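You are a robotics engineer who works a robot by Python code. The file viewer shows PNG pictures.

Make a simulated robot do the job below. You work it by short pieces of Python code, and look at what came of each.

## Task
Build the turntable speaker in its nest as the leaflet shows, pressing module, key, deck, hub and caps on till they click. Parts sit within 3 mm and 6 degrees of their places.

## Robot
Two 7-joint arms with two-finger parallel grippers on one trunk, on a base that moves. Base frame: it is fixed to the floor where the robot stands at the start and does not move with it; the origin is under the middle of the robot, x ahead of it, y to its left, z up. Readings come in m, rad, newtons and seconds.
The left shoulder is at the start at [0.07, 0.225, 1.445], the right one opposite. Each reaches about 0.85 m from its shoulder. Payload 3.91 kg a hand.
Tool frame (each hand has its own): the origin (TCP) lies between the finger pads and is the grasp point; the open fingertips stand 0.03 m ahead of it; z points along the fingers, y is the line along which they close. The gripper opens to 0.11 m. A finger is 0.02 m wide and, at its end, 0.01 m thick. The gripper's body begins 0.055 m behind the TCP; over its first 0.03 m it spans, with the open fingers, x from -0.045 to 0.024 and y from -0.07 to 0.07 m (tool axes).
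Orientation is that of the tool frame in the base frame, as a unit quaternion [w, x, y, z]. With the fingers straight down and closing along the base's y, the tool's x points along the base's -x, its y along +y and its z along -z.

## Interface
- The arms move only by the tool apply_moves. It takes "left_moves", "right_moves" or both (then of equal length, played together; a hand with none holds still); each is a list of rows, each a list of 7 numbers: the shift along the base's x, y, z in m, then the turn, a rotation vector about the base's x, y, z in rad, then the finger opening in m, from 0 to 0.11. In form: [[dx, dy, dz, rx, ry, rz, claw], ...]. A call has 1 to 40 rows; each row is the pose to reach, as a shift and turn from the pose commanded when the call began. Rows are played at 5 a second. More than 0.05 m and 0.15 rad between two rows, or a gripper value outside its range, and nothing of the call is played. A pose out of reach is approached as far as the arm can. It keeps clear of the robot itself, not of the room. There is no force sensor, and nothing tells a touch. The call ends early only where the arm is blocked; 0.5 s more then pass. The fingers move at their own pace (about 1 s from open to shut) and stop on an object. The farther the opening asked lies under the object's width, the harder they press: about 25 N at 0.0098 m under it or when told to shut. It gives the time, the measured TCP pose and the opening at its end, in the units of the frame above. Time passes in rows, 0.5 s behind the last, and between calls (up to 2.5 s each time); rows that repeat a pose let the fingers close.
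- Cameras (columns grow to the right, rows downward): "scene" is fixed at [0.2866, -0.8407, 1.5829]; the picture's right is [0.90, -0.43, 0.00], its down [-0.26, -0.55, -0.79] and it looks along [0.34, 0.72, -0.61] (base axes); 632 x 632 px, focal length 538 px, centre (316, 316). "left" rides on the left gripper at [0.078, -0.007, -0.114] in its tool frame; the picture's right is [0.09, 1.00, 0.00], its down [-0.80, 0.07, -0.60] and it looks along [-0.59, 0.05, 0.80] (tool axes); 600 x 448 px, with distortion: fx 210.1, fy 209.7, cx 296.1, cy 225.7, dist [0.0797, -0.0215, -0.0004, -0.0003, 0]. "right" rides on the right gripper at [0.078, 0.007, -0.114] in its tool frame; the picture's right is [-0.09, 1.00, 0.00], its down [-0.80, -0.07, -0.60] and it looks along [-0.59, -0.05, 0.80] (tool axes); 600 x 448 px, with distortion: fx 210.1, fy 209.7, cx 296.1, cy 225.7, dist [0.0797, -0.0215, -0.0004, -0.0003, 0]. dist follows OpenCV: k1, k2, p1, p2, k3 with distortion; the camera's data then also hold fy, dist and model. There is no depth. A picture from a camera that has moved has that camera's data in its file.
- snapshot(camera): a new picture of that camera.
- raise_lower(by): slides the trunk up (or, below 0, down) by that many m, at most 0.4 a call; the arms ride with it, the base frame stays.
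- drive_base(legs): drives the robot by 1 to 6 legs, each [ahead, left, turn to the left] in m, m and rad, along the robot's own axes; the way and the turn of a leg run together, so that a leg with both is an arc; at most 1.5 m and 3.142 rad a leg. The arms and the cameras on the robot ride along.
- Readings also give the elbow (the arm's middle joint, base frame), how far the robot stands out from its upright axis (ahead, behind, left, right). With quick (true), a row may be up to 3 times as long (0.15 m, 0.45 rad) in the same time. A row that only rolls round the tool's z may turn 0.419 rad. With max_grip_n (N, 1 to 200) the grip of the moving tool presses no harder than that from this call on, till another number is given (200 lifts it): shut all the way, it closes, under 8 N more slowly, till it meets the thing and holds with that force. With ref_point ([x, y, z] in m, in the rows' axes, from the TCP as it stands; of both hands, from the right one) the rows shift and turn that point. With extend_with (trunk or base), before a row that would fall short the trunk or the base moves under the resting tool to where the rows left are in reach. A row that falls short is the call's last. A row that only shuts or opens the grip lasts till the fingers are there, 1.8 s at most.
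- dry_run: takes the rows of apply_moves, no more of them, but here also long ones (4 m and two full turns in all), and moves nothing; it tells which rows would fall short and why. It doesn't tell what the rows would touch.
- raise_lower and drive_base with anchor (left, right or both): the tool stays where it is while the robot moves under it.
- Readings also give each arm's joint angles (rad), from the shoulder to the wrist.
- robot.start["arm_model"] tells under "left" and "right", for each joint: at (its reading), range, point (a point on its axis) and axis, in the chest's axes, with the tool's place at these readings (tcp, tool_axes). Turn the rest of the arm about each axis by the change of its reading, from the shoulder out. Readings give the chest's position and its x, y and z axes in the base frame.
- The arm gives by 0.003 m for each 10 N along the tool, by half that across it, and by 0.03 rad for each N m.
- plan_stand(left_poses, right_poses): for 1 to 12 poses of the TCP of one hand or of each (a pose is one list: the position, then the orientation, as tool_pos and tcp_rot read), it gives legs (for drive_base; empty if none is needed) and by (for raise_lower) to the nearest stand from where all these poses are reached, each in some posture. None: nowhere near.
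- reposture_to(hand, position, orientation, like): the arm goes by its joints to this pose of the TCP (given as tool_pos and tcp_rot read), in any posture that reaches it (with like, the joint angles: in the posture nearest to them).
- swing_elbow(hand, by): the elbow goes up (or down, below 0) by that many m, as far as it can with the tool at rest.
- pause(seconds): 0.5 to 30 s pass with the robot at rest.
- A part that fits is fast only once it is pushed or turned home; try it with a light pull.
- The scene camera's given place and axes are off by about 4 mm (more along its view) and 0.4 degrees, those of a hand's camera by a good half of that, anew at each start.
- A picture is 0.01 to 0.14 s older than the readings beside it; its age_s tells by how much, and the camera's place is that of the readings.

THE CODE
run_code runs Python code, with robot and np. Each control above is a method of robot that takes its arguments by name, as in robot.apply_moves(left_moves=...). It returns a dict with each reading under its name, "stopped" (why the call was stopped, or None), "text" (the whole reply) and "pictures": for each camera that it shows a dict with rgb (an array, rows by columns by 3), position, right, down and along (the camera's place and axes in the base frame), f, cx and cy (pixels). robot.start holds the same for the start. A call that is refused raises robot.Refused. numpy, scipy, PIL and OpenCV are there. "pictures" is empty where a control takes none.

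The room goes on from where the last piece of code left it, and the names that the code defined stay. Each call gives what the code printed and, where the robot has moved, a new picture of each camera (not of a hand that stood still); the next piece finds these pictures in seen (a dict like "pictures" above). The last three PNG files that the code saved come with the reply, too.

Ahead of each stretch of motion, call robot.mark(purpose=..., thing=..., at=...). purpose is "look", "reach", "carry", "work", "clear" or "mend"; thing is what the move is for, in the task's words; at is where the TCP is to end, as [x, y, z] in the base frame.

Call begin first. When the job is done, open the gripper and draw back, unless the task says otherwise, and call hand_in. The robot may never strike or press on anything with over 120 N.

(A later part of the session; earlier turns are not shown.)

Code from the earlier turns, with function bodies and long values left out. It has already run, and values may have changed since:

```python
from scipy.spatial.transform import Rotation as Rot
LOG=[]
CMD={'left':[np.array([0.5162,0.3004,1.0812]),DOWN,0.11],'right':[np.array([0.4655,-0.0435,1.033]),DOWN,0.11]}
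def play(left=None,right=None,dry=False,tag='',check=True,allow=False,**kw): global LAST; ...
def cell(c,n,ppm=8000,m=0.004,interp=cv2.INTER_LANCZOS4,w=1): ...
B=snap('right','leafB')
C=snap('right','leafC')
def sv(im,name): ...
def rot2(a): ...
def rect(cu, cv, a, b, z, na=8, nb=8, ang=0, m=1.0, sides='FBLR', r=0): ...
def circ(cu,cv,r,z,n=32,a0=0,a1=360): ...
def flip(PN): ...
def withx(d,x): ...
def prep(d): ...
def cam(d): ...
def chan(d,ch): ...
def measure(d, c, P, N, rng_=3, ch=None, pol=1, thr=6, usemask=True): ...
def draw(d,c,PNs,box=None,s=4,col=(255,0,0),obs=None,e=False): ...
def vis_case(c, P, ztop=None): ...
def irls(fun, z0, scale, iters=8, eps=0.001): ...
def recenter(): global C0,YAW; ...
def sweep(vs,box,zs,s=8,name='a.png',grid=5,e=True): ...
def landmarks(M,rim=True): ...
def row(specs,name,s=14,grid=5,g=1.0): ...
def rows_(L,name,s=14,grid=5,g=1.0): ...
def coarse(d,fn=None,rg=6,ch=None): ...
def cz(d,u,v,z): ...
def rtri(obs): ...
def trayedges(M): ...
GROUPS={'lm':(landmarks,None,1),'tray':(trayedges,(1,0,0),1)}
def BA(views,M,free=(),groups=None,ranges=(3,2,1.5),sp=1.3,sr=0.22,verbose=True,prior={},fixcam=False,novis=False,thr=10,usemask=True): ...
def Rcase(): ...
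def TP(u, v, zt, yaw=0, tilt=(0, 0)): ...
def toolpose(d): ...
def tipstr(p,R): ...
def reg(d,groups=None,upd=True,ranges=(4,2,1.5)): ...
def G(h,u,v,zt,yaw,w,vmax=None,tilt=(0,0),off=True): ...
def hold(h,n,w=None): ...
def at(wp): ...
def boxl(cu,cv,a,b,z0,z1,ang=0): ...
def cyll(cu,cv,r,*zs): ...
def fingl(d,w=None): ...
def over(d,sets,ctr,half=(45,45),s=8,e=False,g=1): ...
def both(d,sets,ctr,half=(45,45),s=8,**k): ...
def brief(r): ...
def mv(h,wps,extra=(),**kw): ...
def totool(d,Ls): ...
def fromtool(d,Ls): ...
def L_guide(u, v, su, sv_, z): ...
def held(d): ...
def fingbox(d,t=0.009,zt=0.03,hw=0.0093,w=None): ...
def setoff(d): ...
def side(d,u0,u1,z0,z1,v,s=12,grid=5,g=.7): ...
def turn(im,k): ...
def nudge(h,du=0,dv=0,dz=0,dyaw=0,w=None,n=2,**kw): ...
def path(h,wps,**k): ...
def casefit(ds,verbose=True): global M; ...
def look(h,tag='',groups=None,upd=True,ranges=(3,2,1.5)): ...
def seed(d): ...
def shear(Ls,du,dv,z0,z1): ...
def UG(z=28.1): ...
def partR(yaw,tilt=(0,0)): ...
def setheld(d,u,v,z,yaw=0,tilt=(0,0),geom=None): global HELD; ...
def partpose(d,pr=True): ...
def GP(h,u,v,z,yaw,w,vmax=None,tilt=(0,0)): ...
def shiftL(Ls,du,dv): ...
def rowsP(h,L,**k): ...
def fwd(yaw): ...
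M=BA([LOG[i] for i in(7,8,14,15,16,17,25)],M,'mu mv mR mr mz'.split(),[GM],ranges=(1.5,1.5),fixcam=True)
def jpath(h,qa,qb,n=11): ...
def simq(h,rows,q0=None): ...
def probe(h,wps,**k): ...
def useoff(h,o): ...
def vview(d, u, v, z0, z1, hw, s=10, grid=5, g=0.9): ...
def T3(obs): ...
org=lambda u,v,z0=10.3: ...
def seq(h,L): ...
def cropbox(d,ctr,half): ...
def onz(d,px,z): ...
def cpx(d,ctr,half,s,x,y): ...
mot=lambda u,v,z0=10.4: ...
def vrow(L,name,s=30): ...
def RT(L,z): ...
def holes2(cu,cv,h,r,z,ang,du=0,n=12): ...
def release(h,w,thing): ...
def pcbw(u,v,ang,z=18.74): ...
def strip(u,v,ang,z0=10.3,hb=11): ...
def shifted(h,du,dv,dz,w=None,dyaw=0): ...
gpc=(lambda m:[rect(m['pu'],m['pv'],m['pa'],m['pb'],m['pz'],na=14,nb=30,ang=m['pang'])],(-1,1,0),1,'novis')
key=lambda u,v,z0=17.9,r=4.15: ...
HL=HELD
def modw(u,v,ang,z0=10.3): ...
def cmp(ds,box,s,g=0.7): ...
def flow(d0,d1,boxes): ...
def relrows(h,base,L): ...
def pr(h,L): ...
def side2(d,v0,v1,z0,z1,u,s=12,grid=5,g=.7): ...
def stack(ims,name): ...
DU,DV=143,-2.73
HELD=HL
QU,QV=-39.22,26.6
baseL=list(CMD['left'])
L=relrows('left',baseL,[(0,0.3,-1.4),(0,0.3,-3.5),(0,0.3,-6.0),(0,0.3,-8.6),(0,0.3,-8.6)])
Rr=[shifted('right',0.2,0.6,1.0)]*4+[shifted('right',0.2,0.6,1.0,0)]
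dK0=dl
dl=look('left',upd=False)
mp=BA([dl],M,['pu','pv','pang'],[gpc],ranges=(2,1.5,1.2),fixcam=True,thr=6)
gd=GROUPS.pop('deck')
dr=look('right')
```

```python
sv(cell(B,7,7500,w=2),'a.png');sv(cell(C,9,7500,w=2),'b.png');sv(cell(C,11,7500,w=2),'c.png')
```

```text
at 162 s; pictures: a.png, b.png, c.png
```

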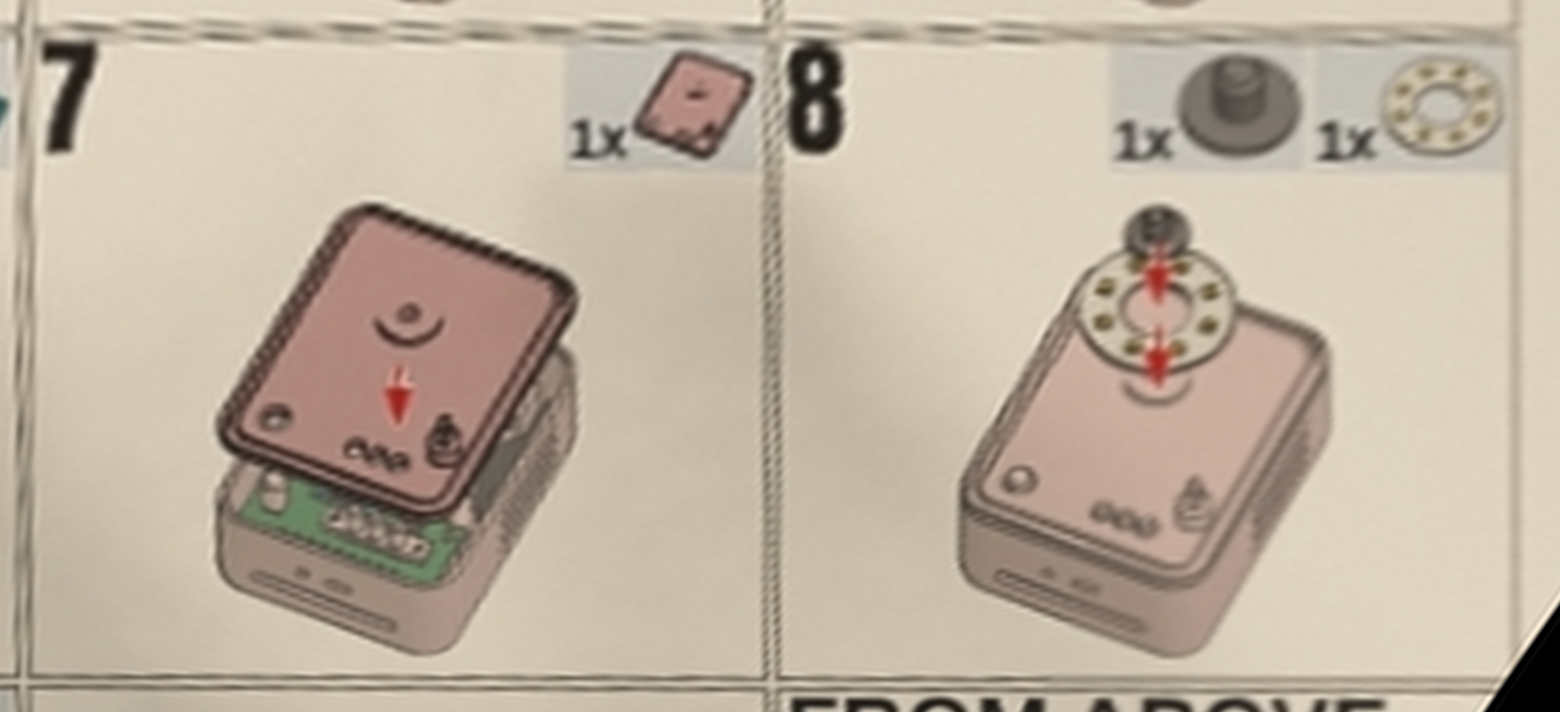

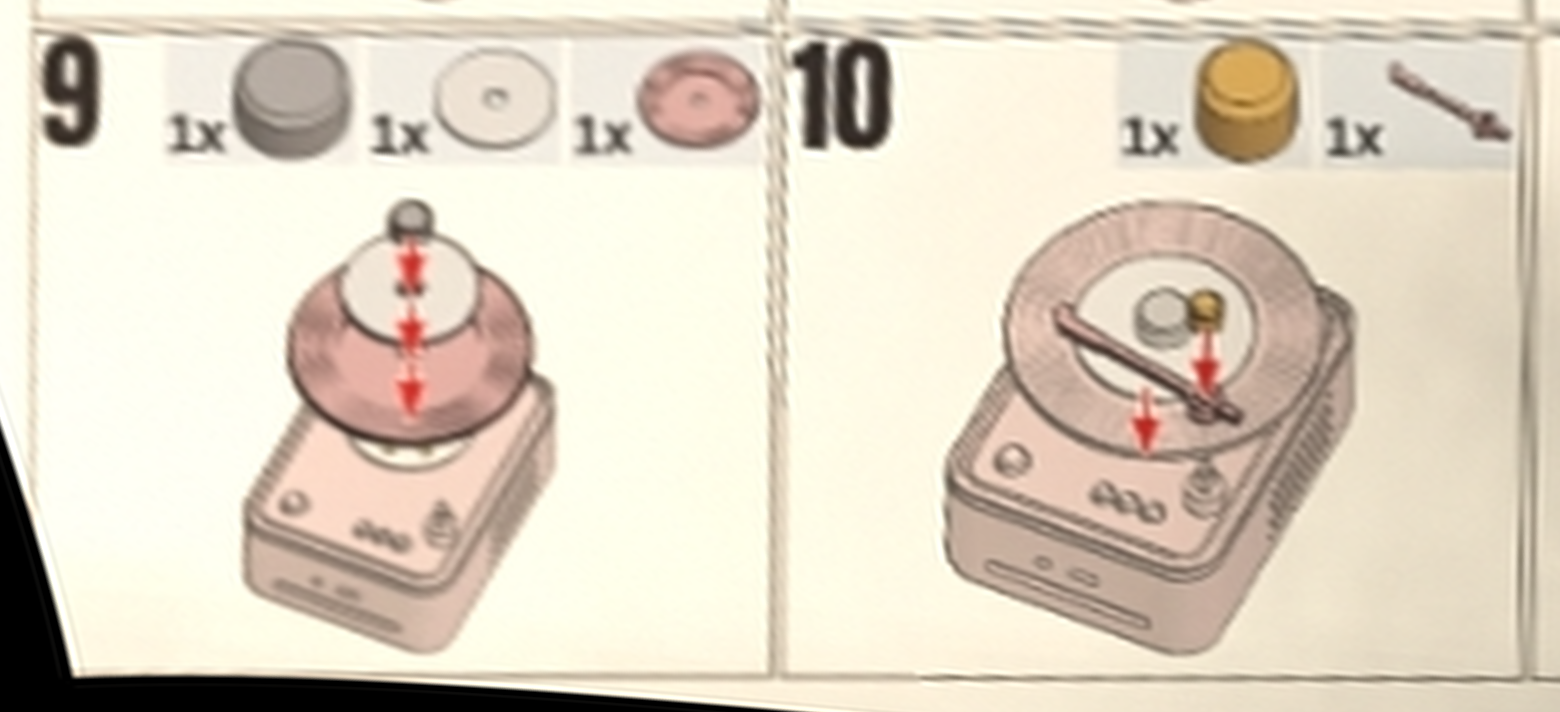

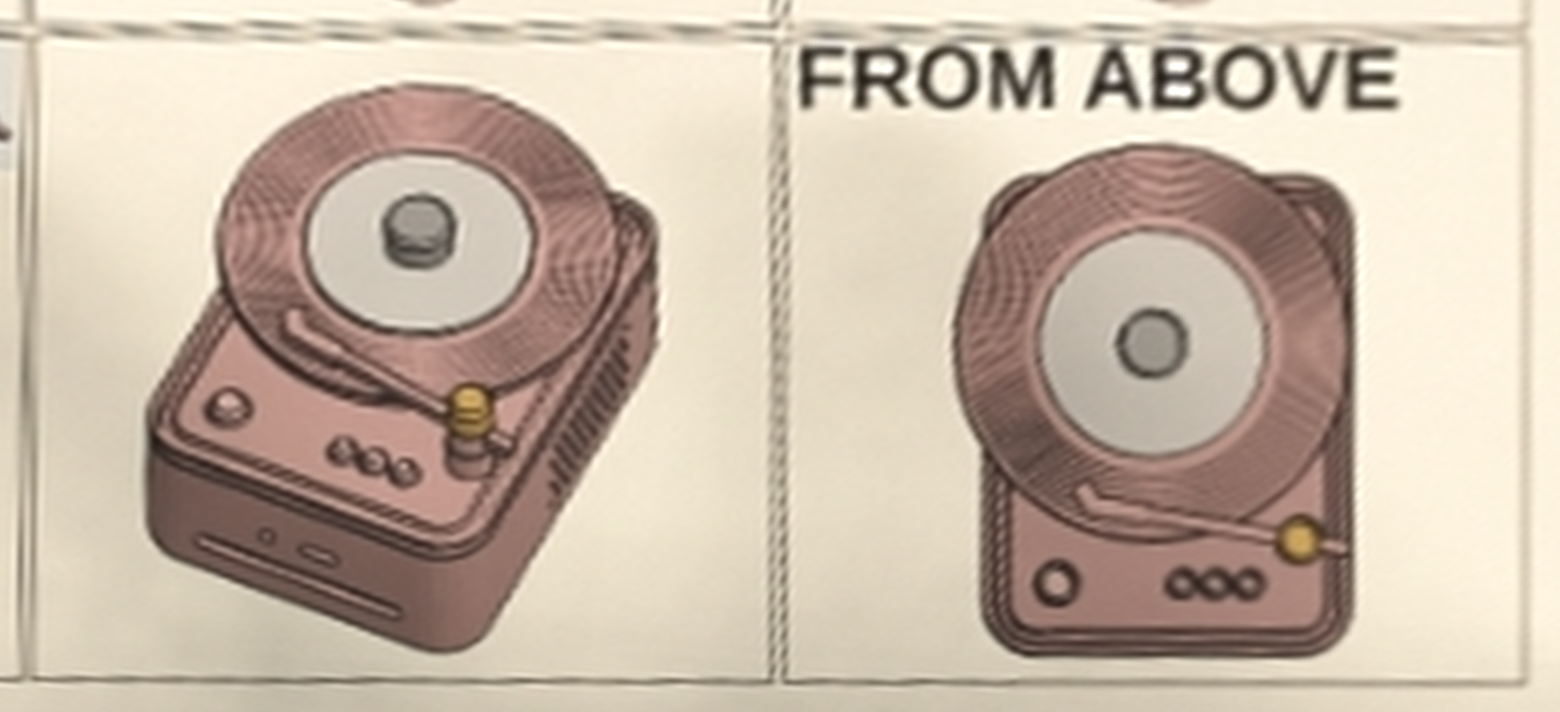

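```python
dK1=dl
L=relrows('left',baseL,[(0,0.3,-5.5),(0,0.3,-3.2),(0,0.3,-1.7)])
robot.mark(purpose='work',thing='key',at=at(L[-1]))
play(left=L)
dl=look('left',upd=False);X,a,t=partpose(dl);mp=BA([dl],M,['pu','pv','pang'],[gpc],ranges=(2,1.5,1.2),fixcam=True,thr=6)
sv(cmp([dK1,dl],(265,155,375,235),7),'a.png')
flow(dK1,dl,[(291,190,303,206),(292,163,312,180),(320,185,338,205),(335,195,360,225),(330,160,360,185)])
```

```text
3 rows t=162.6 stopped=None
 left err mm [-0.2 -3.3  0.6] deg [0.2 0.2 0.1] w 7.3 q [ 1.37  0.14 -1.97  1.49 -1.13 -0.17  0.46]
 right err mm [ 0.9 -0.3 -0.8] deg [-0.  -0.3 -0.6] w 84.2 q [ 0.69 -0.2  -0.31  0.72 -0.3  -1.42 -2.58]
105 left [-0.15 -0.37 -2.03  0.07  0.05 -0.01] n 217 inl 200 med 0.07
  true tip [-39.25  26.58  47.71] yaw -147.54 tilt(u,v) 0.13 -0.23 sd [0.24 0.13 0.16]
  cmd  tip [-38.25  29.85  49.43] yaw -147.40 tilt(u,v) -0.27 -0.41 w 7.3
  part at [-39.37  26.51  40.78] yaw 0.17 tilt [ 0.18 -0.05]
105 left  n 50 inl 34 med 0.19
pu=-36.52(0.10) pv=-0.04(0.21) pang=-0.05(0.27)
(291, 190, 303, 206) shift px (0.0, 0.125) corr 0.99
(292, 163, 312, 180) shift px (0.5, -0.875) corr 0.95
(320, 185, 338, 205) shift px (0.125, -0.375) corr 0.80
(335, 195, 360, 225) shift px (0.25, -0.125) corr 0.96
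(330, 160, 360, 185) shift px (0.75, -0.75) corr 0.97
at 163 s; pictures: scene, a.png
```

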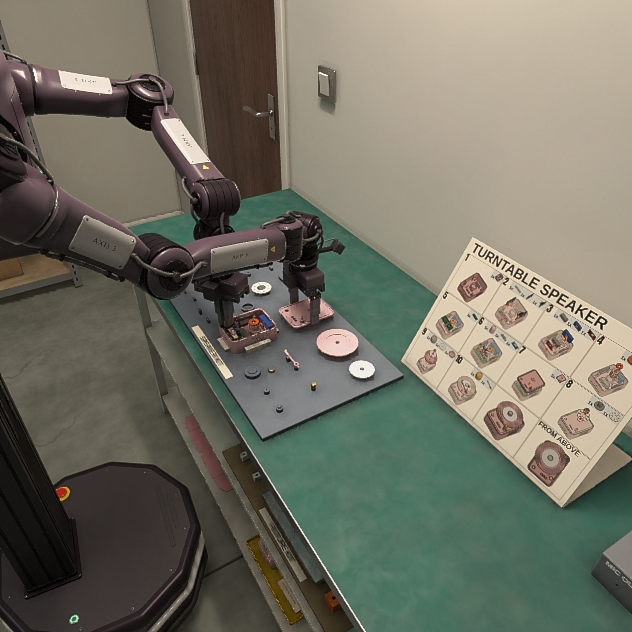

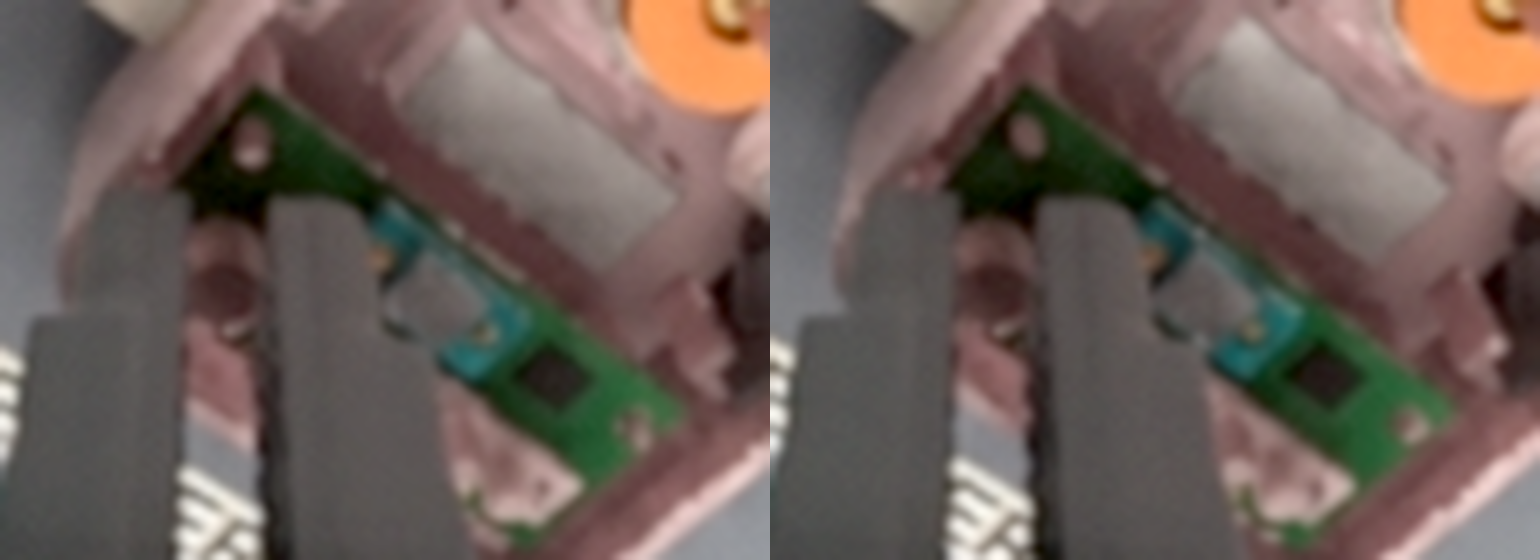

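```python
L=relrows('left',baseL,[(0.15,0,-3.2)]);L.append([L[-1][0],L[-1][1],0.012])
robot.mark(purpose='clear',thing='key',at=at(L[-1]))
play(left=L)
dl=look('left');mp=BA([dl],M,['pu','pv','pang'],[gpc],ranges=(2,1.5,1.2),fixcam=True,thr=6);casefit([dl])
dr=look('right')
def posed(PNs,m,k='h'):
    R=partRl(m[k+'a'],(m[k+'tu'],m[k+'tv']));return [(R.apply(P)+[m[k+'u'],m[k+'v'],m[k+'z']],R.apply(N)) for P,N in PNs]
partRl=lambda yaw,t: Rot.from_rotvec(np.radians([t[0],t[1],0]))*Rot.from_euler('z',yaw,degrees=True)
deckPN=[rect(0,0,55.436,42.547,0,na=30,nb=24,m=14)]
deckH=[flip(circ(-38.93,25.73,4.95,0,n=16))]+[flip(circ(-38.93,v,3.35,0,n=10)) for v in(-3.1,-10.8,-18.4)]
M.update(hu=149.13,hv=-2.73,hz=27.9,ha=0,htu=0,htv=0)
gdk=(lambda m:posed(deckPN,m),(1,0,0),1,'novis');gdh=(lambda m:posed(deckH,m),(1,0,0),1,'novis')
for d in (LOG[100],LOG[102],LOG[104],dr):
    m=BA([d],M,['hu','hv','hz','ha','htu','htv'],[gdk,gdh],ranges=(2.5,1.5,1.2),fixcam=True)
sv(both(dl,[key(-39.2,26.2,39.2),pcbw(mp['pu'],mp['pv'],mp['pang'],38.3),fingl(dl)],(QU,QV-5,45),(40,32),10,e=True,g=0.7),'a.png')
```

```text
2 rows t=163.3 stopped=None
 left err mm [-1.1 -4.  -0. ] deg [0.2 0.3 0.1] w 11.6 q [ 1.37  0.14 -1.97  1.48 -1.12 -0.17  0.45]
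 right err mm [ 0.8 -0.2 -0.9] deg [-0.  -0.3 -0.6] w 84.2 q [ 0.69 -0.2  -0.31  0.72 -0.3  -1.42 -2.58]
106 left [ 0.66 -0.04 -1.25  0.08  0.11 -0.01] n 222 inl 208 med 0.08
  true tip [-39.4   26.48  46.07] yaw -147.53 tilt(u,v) 0.08 -0.20 sd [0.23 0.12 0.15]
  cmd  tip [-38.1   29.55  47.93] yaw -147.40 tilt(u,v) -0.27 -0.41 w 11.6
106 left  n 51 inl 45 med 0.15
pu=-36.03(0.10) pv=0.67(0.16) pang=-0.18(0.28)
case at -0.22 0.35 -0.22 deg
107 right [-0.88 -0.67 -3.    0.28 -0.05 -0.08] n 191 inl 156 med 0.12
  true tip [142.11  -2.74  25.16] yaw -179.87 tilt(u,v) 0.01 -0.18 sd [0.15 0.16 0.12]
  cmd  tip [143.4   -1.83  27.9 ] yaw -179.37 tilt(u,v) -0.08 0.17 w 84.2
100 right  n 154 inl 144 med 0.07
hu=148.81(0.08) hv=-2.78(0.10) hz=27.43(0.22) ha=0.00(0.13) htu=0.11(0.46) htv=0.18(0.22)
102 right  n 136 inl 128 med 0.12
hu=148.75(0.08) hv=-2.81(0.11) hz=27.34(0.20) ha=0.05(0.12) htu=-0.02(0.46) htv=0.29(0.22)
104 right  n 131 inl 129 med 0.12
hu=147.74(0.08) hv=-2.62(0.10) hz=27.54(0.21) ha=0.10(0.12) htu=0.30(0.44) htv=0.04(0.21)
107 right  n 131 inl 129 med 0.11
hu=148.26(0.08) hv=-2.70(0.10) hz=27.46(0.22) ha=0.11(0.12) htu=0.24(0.44) htv=0.12(0.21)
at 163 s; pictures: scene, left, a.png
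```

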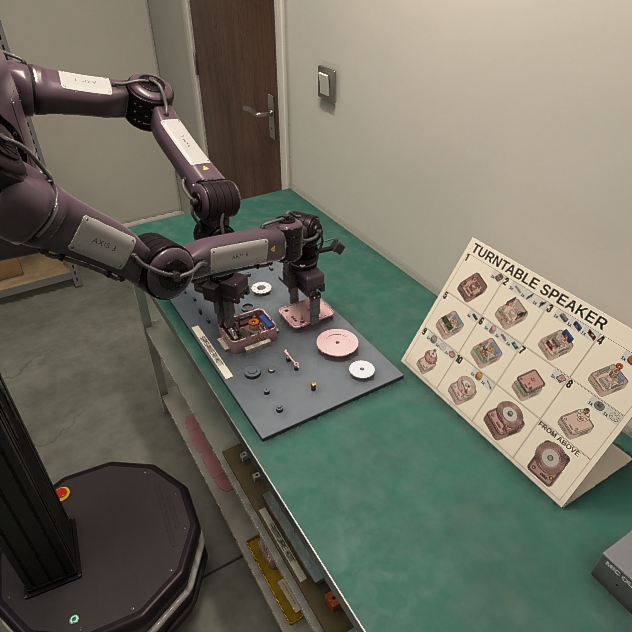

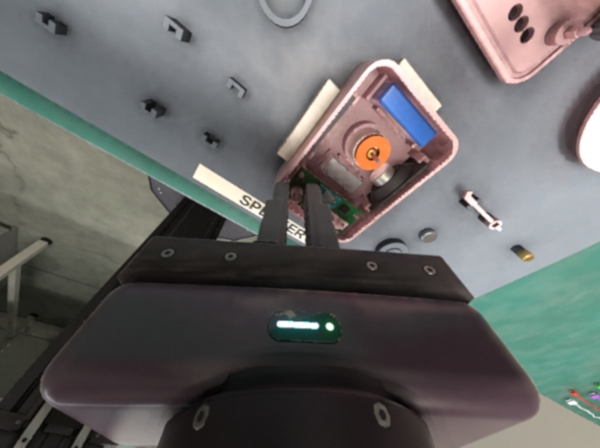

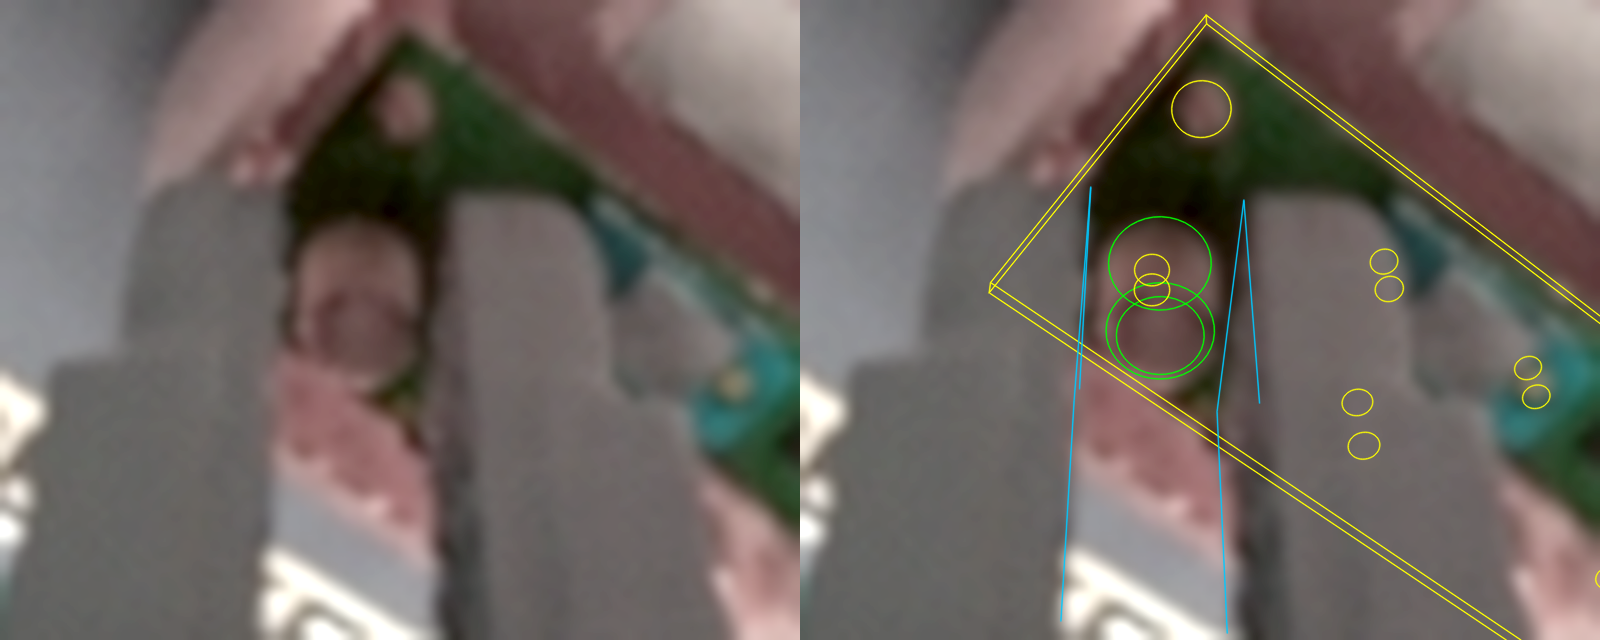

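```python
rows_([[(LOG[i],(77,137,120,180),21.07) for i in (72,71)]],'a.png',13,5)
stack([np.hstack([vview(LOG[i],106.98,150.56,0,45,30,12,5) for i in (102,83)]),np.hstack([vview(LOG[i],31,158,4,36,14,14,2) for i in (71,74,92,49)])],'b.png')
```

```text
102 right dir [0.81 0.58] slope 0.74
83 right dir [-0.09  1.  ] slope 1.16
71 right dir [0.94 0.34] slope 0.90
74 right dir [0.19 0.98] slope 1.83
92 right dir [0.99 0.16] slope 1.00
49 right dir [-0.73  0.68] slope 0.87
at 163 s; pictures: a.png, b.png
```

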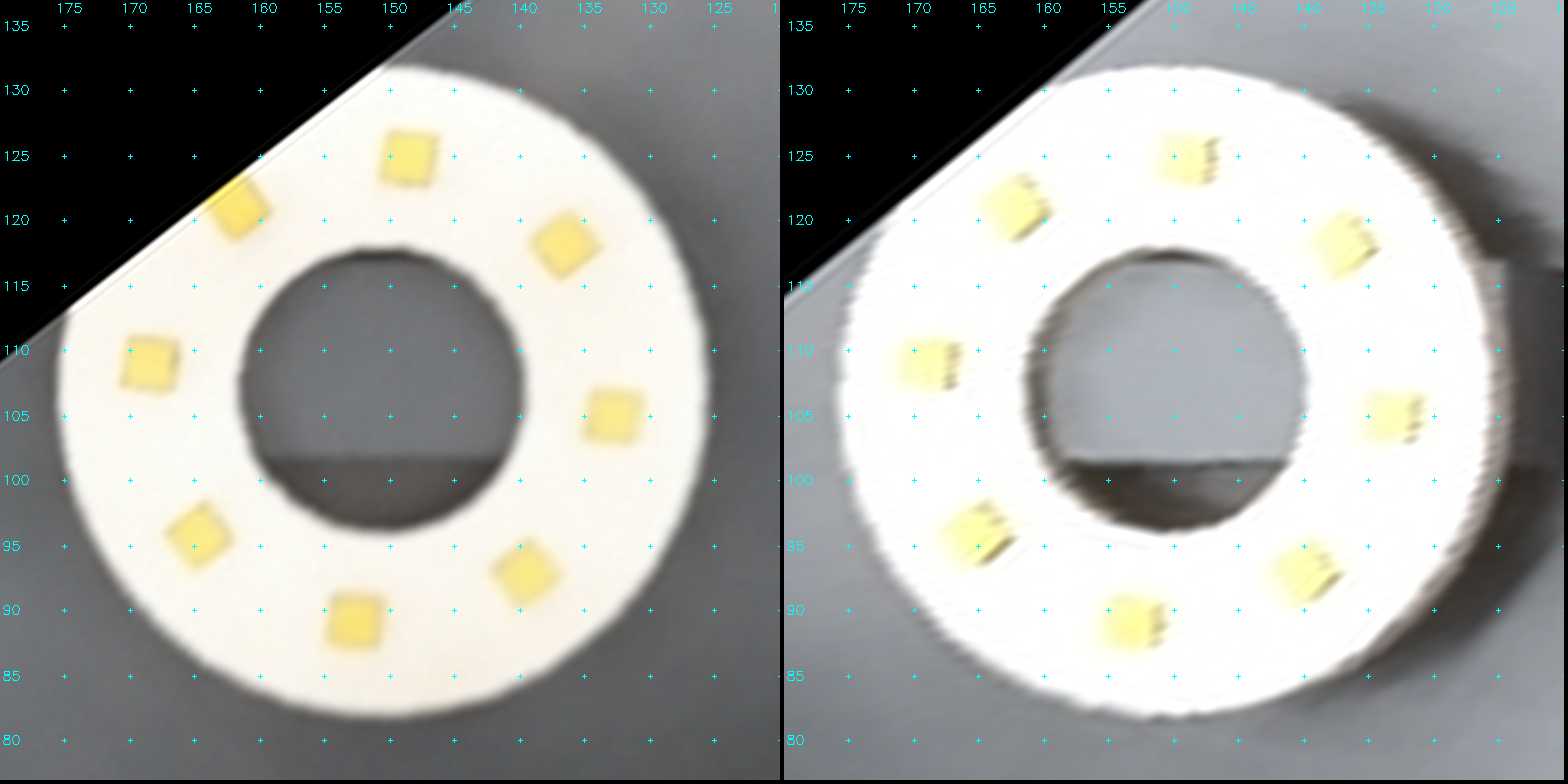

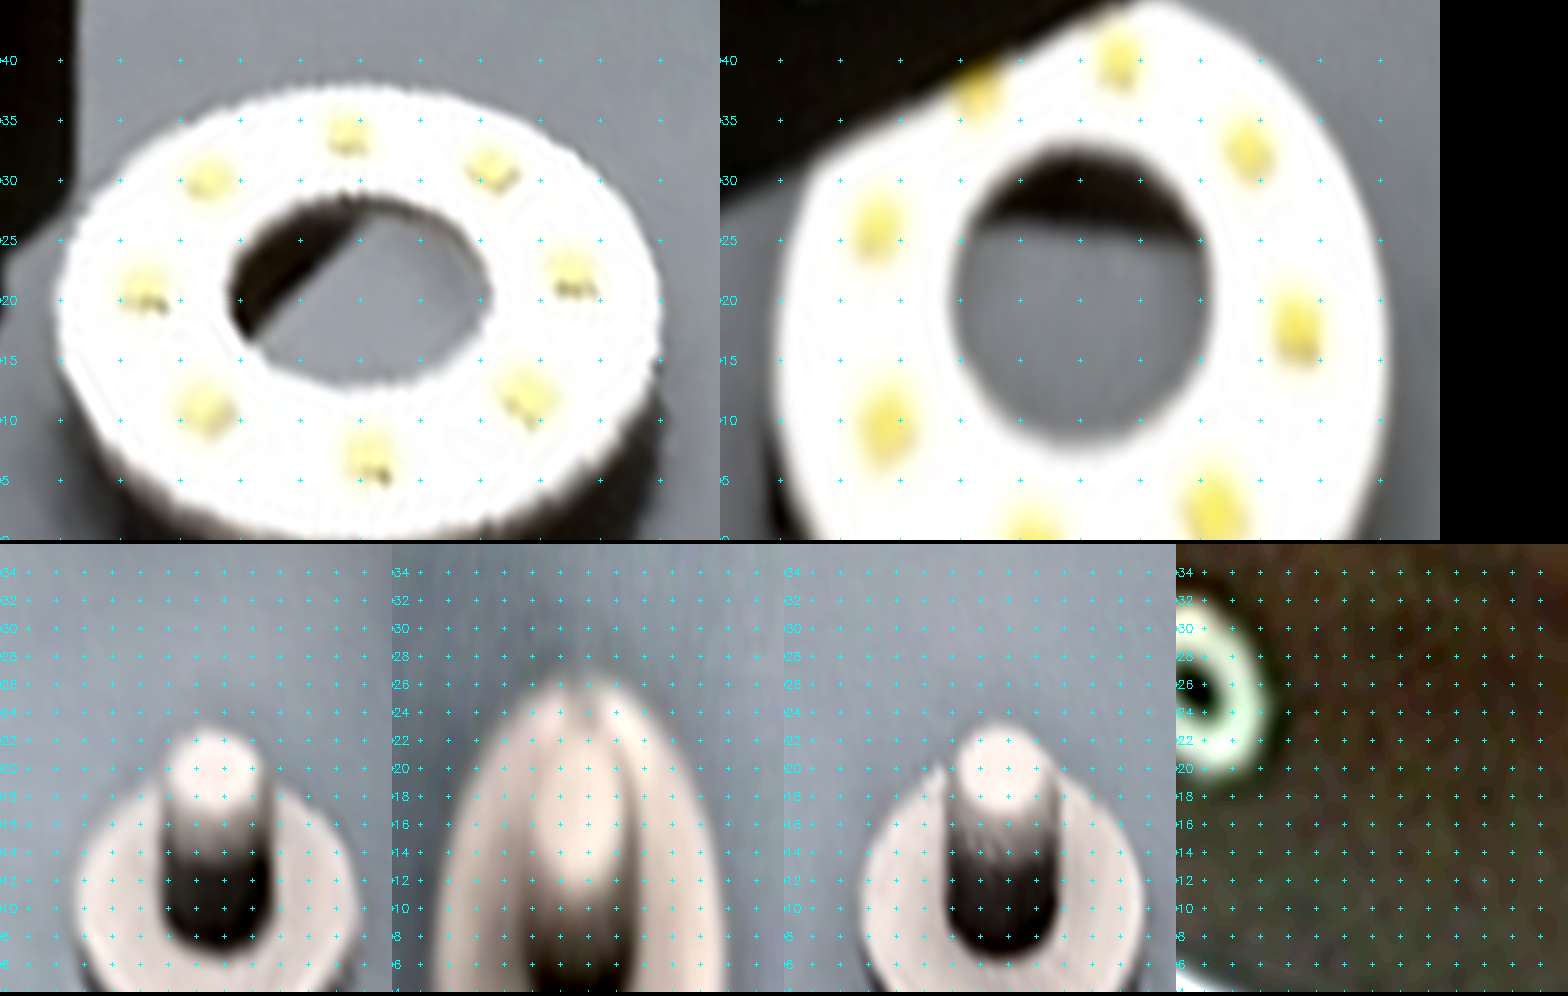

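```python
def deckw(u,v,ang,z=27.9):
    R2=rot2(ang);P=lambda a,b:np.array([a,b])@R2.T+[u,v]
    L=boxl(u,v,55.436,42.547,z-3.9,z,ang)+cyll(*P(-38.93,25.73),4.95,z)+cyll(*P(16.75,3.7),10.5,z+3.3)+cyll(*P(16.75,3.7),3,z+3.3)
    for b in(-3.1,-10.8,-18.4): L+=cyll(*P(-38.93,b),3.35,z)
    return L
setheld(dr,148.58,-2.66,27.9,0.1,geom=deckw(148.58,-2.66,0.1));HR=HELD
RY=-138;RU,RV=np.array([106.98,150.56])-1.5*fwd(RY)
useoff('left',[-1.1,-3.3,-1.8])
L=path('left',[G('left',-39.4,26.5,62,-147.5,12,16),G('left',-30,80,68,-146,20),G('left',10,190,66,-142,45),G('left',RU-10,RV+12,48,RY,58,35),G('left',RU,RV,40,RY,58,20),G('left',RU,RV,31,RY,58,8)],blend=0.4)+seq('left',[(RU,RV,z,RY,58) for z in (28.7,27)])
CU,CV,CA=-0.3,0.38,-0.1
w0=GP('right',148.58,-2.66,50,0.1,0,12)
useoff('right',[0.2,-0.6,-2.2])
Rr=hold('right',1)+path('right',[w0,GP('right',135,-12,76,0,0,18),GP('right',60,-12,78,CA,0,35),GP('right',CU+3,CV,77,CA,0,30),GP('right',CU,CV,73,CA,0,8)],blend=0.4)+rowsP('right',[(CU,CV,z,CA,0) for z in (71,69.3)])
for i in range(max(len(L),len(Rr))): print(tipstr(*L[min(i,len(L)-1)][:2])[:32],'|',tipstr(*Rr[min(i,len(Rr)-1)][:2])[:40])
play(left=L,right=Rr,dry=True);
```

```text
tip [-38.09  30.19  54.73] yaw - | tip [143.4   -1.83  27.9 ] yaw -179.37 t
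tip [-35.12  47.71  65.18] yaw - | tip [143.4   -1.83  32.9 ] yaw -179.37 t
tip [-26.07  88.78  69.12] yaw - | tip [143.24  -1.93  43.79] yaw -179.38 t
tip [-12.08 129.55  68.96] yaw - | tip [139.49  -4.33  56.24] yaw -179.40 t
tip [  2.95 169.32  68.13] yaw - | tip [130.55  -9.19  69.48] yaw -179.45 t
tip [ 25.21 187.59  64.84] yaw - | tip [108.04 -11.39  75.8 ] yaw -179.50 t
tip [ 56.9  179.55  58.44] yaw - | tip [ 75.57 -11.4   76.86] yaw -179.54 t
tip [ 87.48 169.9   51.88] yaw - | tip [44.65 -9.19 77.23] yaw -179.57 tilt
tip [105.46 159.06  44.07] yaw - | tip [16.38 -3.48 76.77] yaw -179.57 tilt
tip [109.13 154.94  36.33] yaw - | tip [-3.42  0.52 74.71] yaw -179.57 tilt
tip [109.19 154.86  32.8 ] yaw - | tip [-6.97  0.93 72.46] yaw -179.57 tilt
tip [109.19 154.86  30.5 ] yaw - | tip [-6.97  0.93 70.46] yaw -179.57 tilt
tip [109.19 154.86  28.8 ] yaw - | tip [-6.97  0.93 68.76] yaw -179.57 tilt
13 rows; right hand would fall short: row 8, 9, 10, 11, 12, 13 (row 8: the arm would meet the robot's body; short by 0.031 m and 0.0 rad; the last pose is in reach with the trunk moved by -0.35 m; with extend_with the robot looks for a place from which the rows are in reach)
at 163 s; pictures: scene
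```

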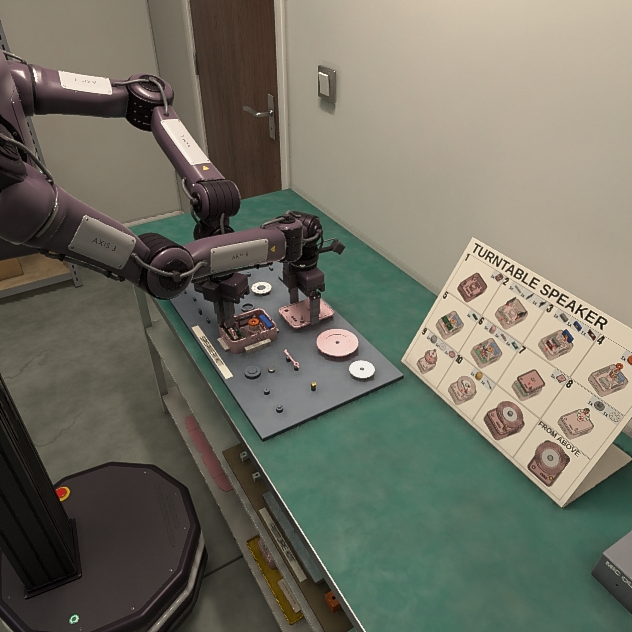

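```python
def deckpath(vb,ub=55):
    return hold('right',1)+path('right',[w0,GP('right',135,-12+vb*0.3,76,0,0,18),GP('right',ub,vb,78,CA,0,40),GP('right',CU+3,CV+vb*0.15,77,CA,0,35),GP('right',CU,CV,73,CA,0,8)],blend=0.4)+rowsP('right',[(CU,CV,z,CA,0) for z in (71,69.3)])
for vb,ub in ((-12,60),(-35,55),(-55,50),(-75,40)):
    Rr=deckpath(vb,ub);q=np.array(simq('right',Rr));print(vb,np.round(q[:,1],2),np.round(q[-1],2))
    play(left=L,right=Rr,dry=True)
```

```text
-12 [-0.2  -0.2  -0.2  -0.19 -0.19 -0.18 -0.17 -0.16 -0.14 -0.14 -0.14 -0.13] [ 0.12 -0.13 -0.34  1.59 -0.44 -1.77 -2.47]
13 rows; right hand would fall short: row 7, 8, 9, 10, 11, 12, 13 (row 7: the arm would meet the robot's body; short by 0.02 m and 0.0 rad; the last pose is in reach with the trunk moved by -0.35 m; with extend_with the robot looks for a place from which the rows are in reach)
-35 [-0.2  -0.2  -0.2  -0.19 -0.18 -0.17 -0.16 -0.15 -0.15 -0.14 -0.14 -0.14
 -0.14] [ 0.12 -0.14 -0.34  1.59 -0.44 -1.77 -2.46]
13 rows; every row is in reach
-55 [-0.2  -0.2  -0.2  -0.19 -0.18 -0.16 -0.15 -0.14 -0.14 -0.14 -0.14 -0.14
 -0.14 -0.14] [ 0.12 -0.14 -0.33  1.59 -0.45 -1.77 -2.46]
14 rows; every row is in reach
-75 [-0.2  -0.2  -0.2  -0.19 -0.17 -0.16 -0.14 -0.13 -0.13 -0.14 -0.14 -0.14
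 -0.14 -0.14 -0.14] [ 0.12 -0.14 -0.33  1.58 -0.46 -1.77 -2.45]
15 rows; every row is in reach
at 163 s; pictures: scene
```

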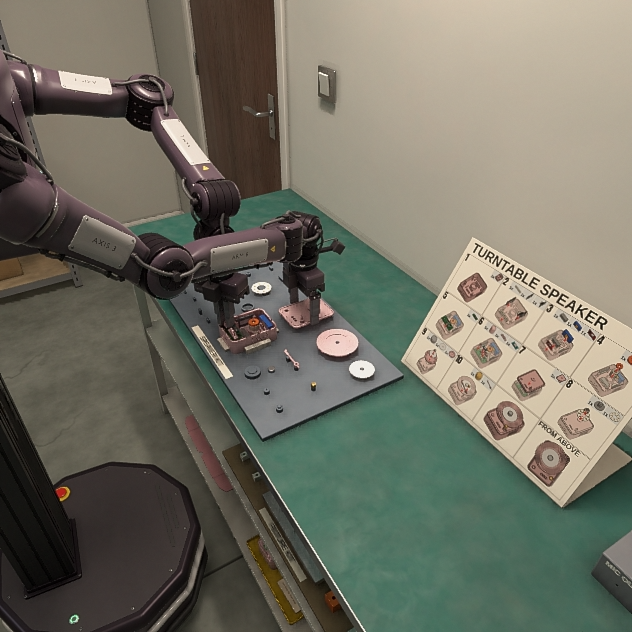

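```python
Rr=deckpath(-50,50)
robot.mark(purpose='carry',thing='deck (right hand); left hand reaches for the LED ring',at=at(Rr[-1]))
play(left=L,right=Rr)
dl=look('left',ranges=(5,3,2,1.5))
dr=look('right',ranges=(5,3,2,1.5));X,a,t=partpose(dr);HELD=HR
M.update(hu=X[0],hv=X[1],hz=X[2],ha=a,htu=0,htv=0)
m=BA([dr],M,['hu','hv','hz','ha','htu','htv'],[gdk,gdh],ranges=(2.5,1.5,1.2),fixcam=True)
sv(both(dr,[held(dr),boxl(M['ru'],M['rv'],55.37,42.5,45.95,45.95)+mot(16.1,3.9,15)[2:3]+key(-39.4,26.4,39.2)[2:],fingl(dr)],(0,0,60),(95,100),4),'a.png')
```

```text
14 rows t=166.5 stopped=None
 left err mm [ 0.2 -3.5 -0.2] deg [0.3 0.1 0.2] w 58.1 q [ 1.39  0.29 -2.04  1.09 -1.02  0.07  0.13]
 right err mm [ 1.4 -0.6  0.3] deg [-0.3 -0.1 -0.3] w 84.2 q [ 0.12 -0.14 -0.33  1.6  -0.49 -1.78 -2.42]
108 left [-0.66 -1.45 -0.89  0.11  0.14 -0.01] n 179 inl 165 med 0.11
  true tip [107.76 151.53  27.01] yaw -137.93 tilt(u,v) 0.14 0.03 sd [0.22 0.13 0.15]
  cmd  tip [109.19 154.86  28.8 ] yaw -137.87 tilt(u,v) -0.35 -0.21 w 58.1
109 right [-0.42 -0.57 -2.33  0.3  -0.11  0.02] n 203 inl 137 med 0.22
  true tip [-6.63  0.23 67.23] yaw -179.85 tilt(u,v) -0.04 0.05 sd [0.25 0.19 0.14]
  cmd  tip [-6.97  0.93 68.76] yaw -179.57 tilt(u,v) -0.08 0.17 w 84.2
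  part at [-0.14  0.31 69.94] yaw 0.12 tilt [-0.05  0.23]
109 right  n 112 inl 99 med 0.12
hu=-0.38(0.08) hv=0.21(0.11) hz=69.56(0.22) ha=0.28(0.15) htu=-0.16(0.53) htv=0.38(0.21)
held centre [-0.15  0.31 69.5 ] min [-55.69 -42.36  65.79] max [55.38 42.98 73.22]
at 167 s; pictures: scene, right, left, a.png
```

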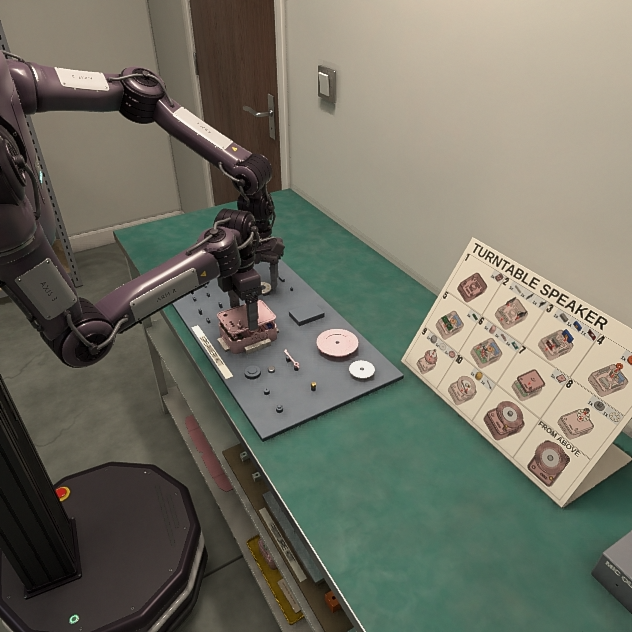

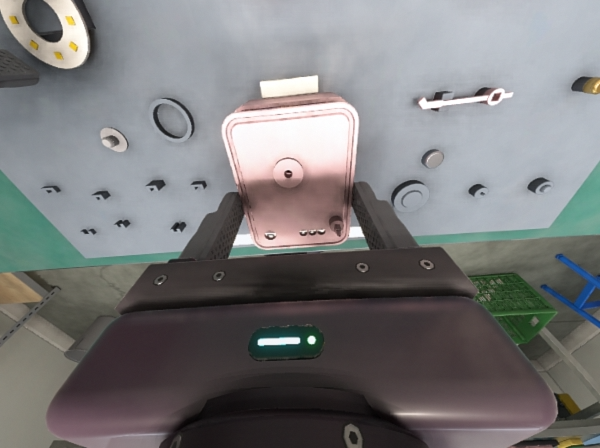

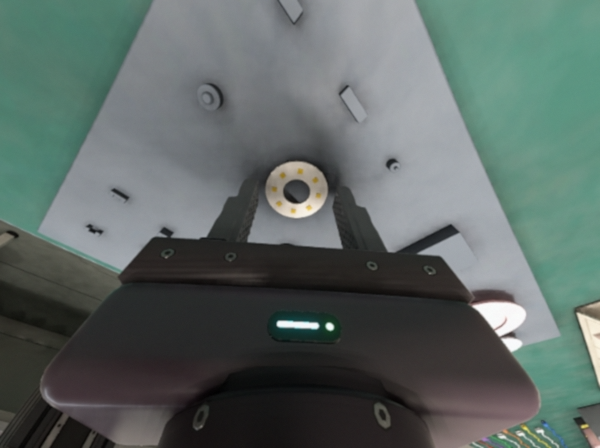

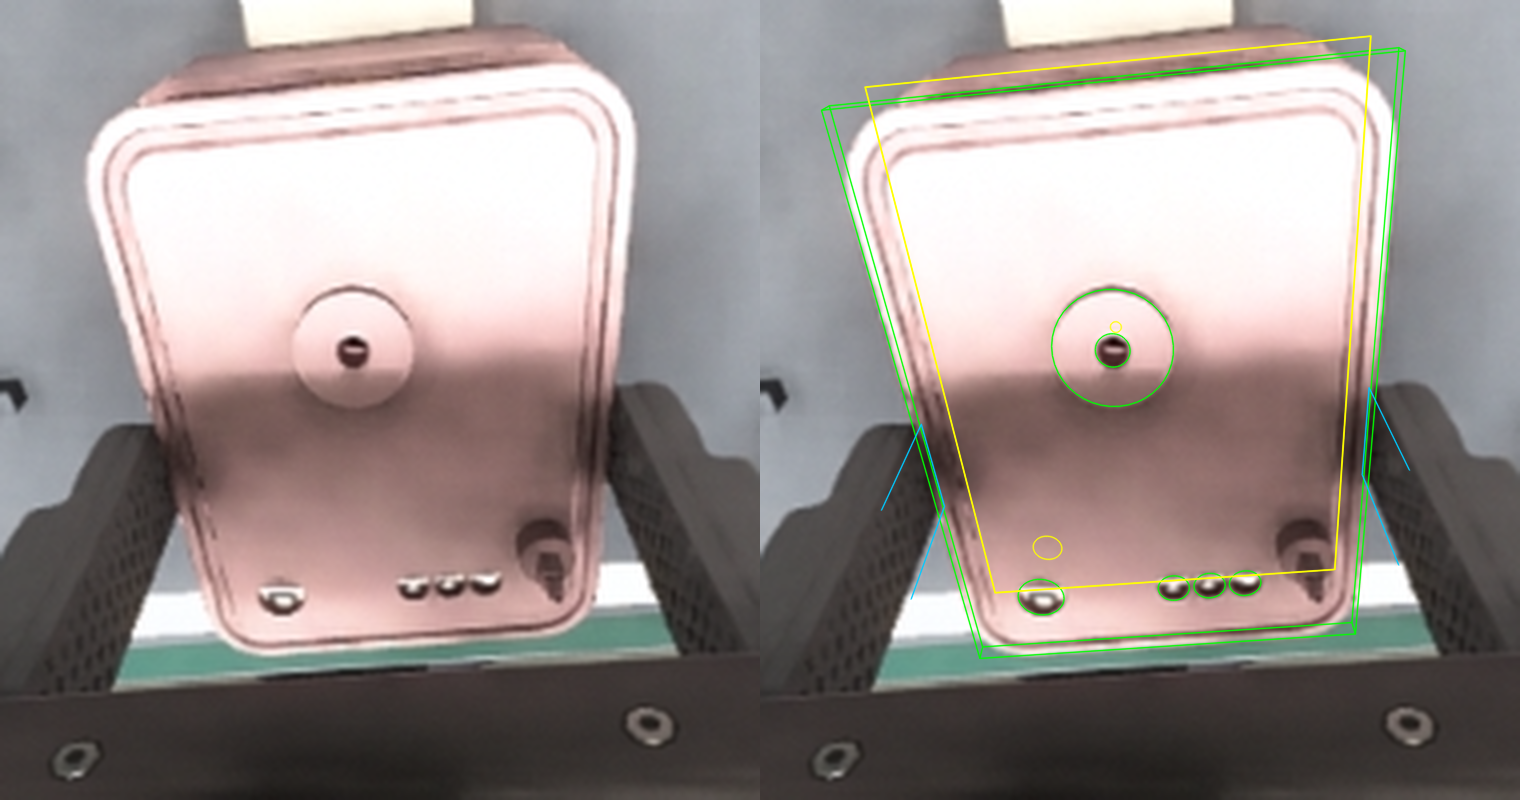

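```python
rows_([[(LOG[93],(-100,100,20,240),17)],[(LOG[93],(-100,100,-280,-60),17)]],'a.png',4.5,20)
```

```text
at 167 s; pictures: a.png
```

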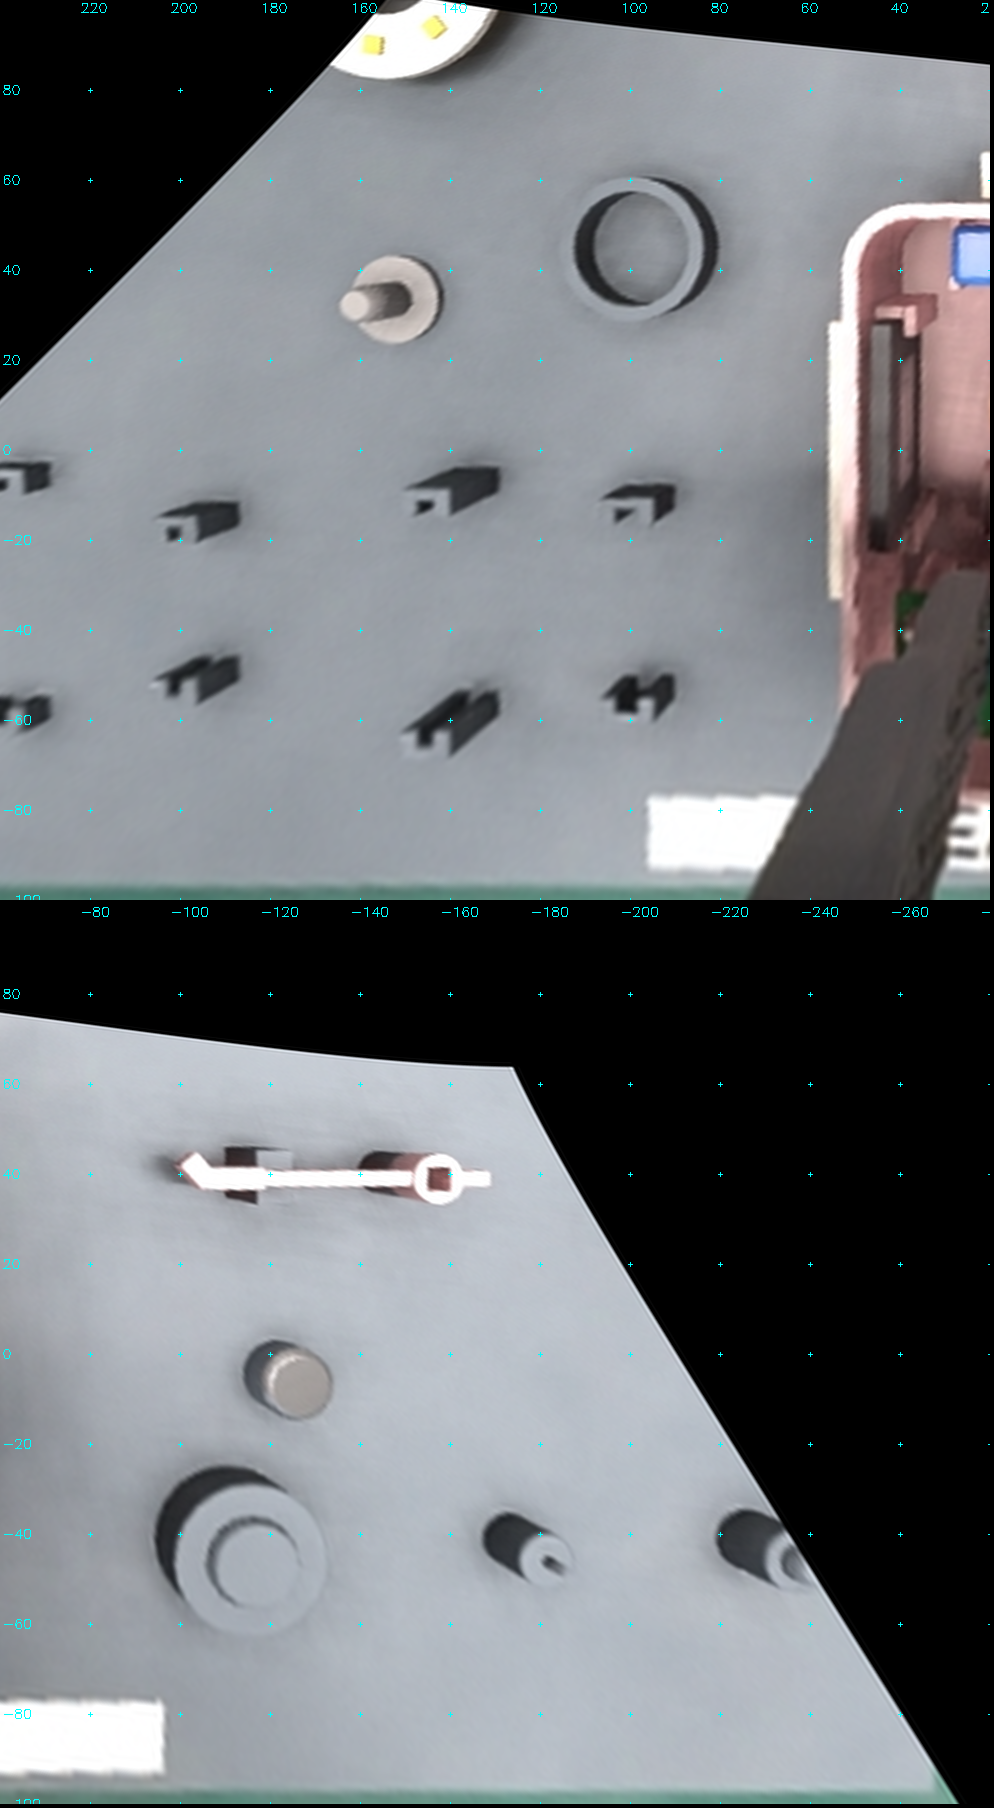

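```python
ST={'s1':(45.5,98.5,15.7,17),'s2':(-45.5,-115,16.5,17.5),'s3':(-45.5,-179,6,19),'s4':(-45,-233.3,7,20)}
for k,v in ST.items(): M.update({k+'u':v[0],k+'v':v[1],k+'R':v[2],k+'z':v[3]})
M['s1r']=12.8
def stand(k): 
    def f(m):
        L=[circ(m[k+'u'],m[k+'v'],m[k+'R'],m[k+'z'],n=36 if m[k+'R']>10 else 16)]
        if k=='s1': L.append(flip(circ(m['s1u'],m['s1v'],m['s1r'],m['s1z'],n=36)))
        return L
    return (f,None,1)
views=[LOG[i] for i in (89,90,93,95,97,71,70,85,86,88,63,65,99,79,80,66,67)]
for k in ST:
    vs=[d for d in views if not(k=='s1' and d['i']<79)]
    m=BA(vs,M,[k+x for x in 'uvRz']+(['s1r'] if k=='s1' else []),[stand(k)],ranges=(3,2,1.5),fixcam=True,thr=25,verbose=False)
    print(k,[round(m[k+x],2) for x in 'uvRz'],m['s1r']);M.update(m)
sv(np.vstack([np.hstack([over(LOG[i],[cyll(M[k+'u'],M[k+'v'],M[k+'R'],M[k+'z'])],(M[k+'u'],M[k+'v'],17),(28,28),7) for k in ST]) for i in (109,71)]),'a.png')
```

```text
s1 [np.float64(44.72), np.float64(99.54), np.float64(15.75), np.float64(17.08)] 12.860134602845578
s2 [np.float64(-44.66), np.float64(-114.32), np.float64(16.43), np.float64(18.92)] 12.860134602845578
s3 [np.float64(-44.74), np.float64(-179.36), np.float64(5.29), np.float64(18.6)] 12.860134602845578
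s4 [np.float64(-44.64), np.float64(-234.25), np.float64(6.6), np.float64(18.97)] 12.860134602845578
at 167 s; pictures: a.png
```

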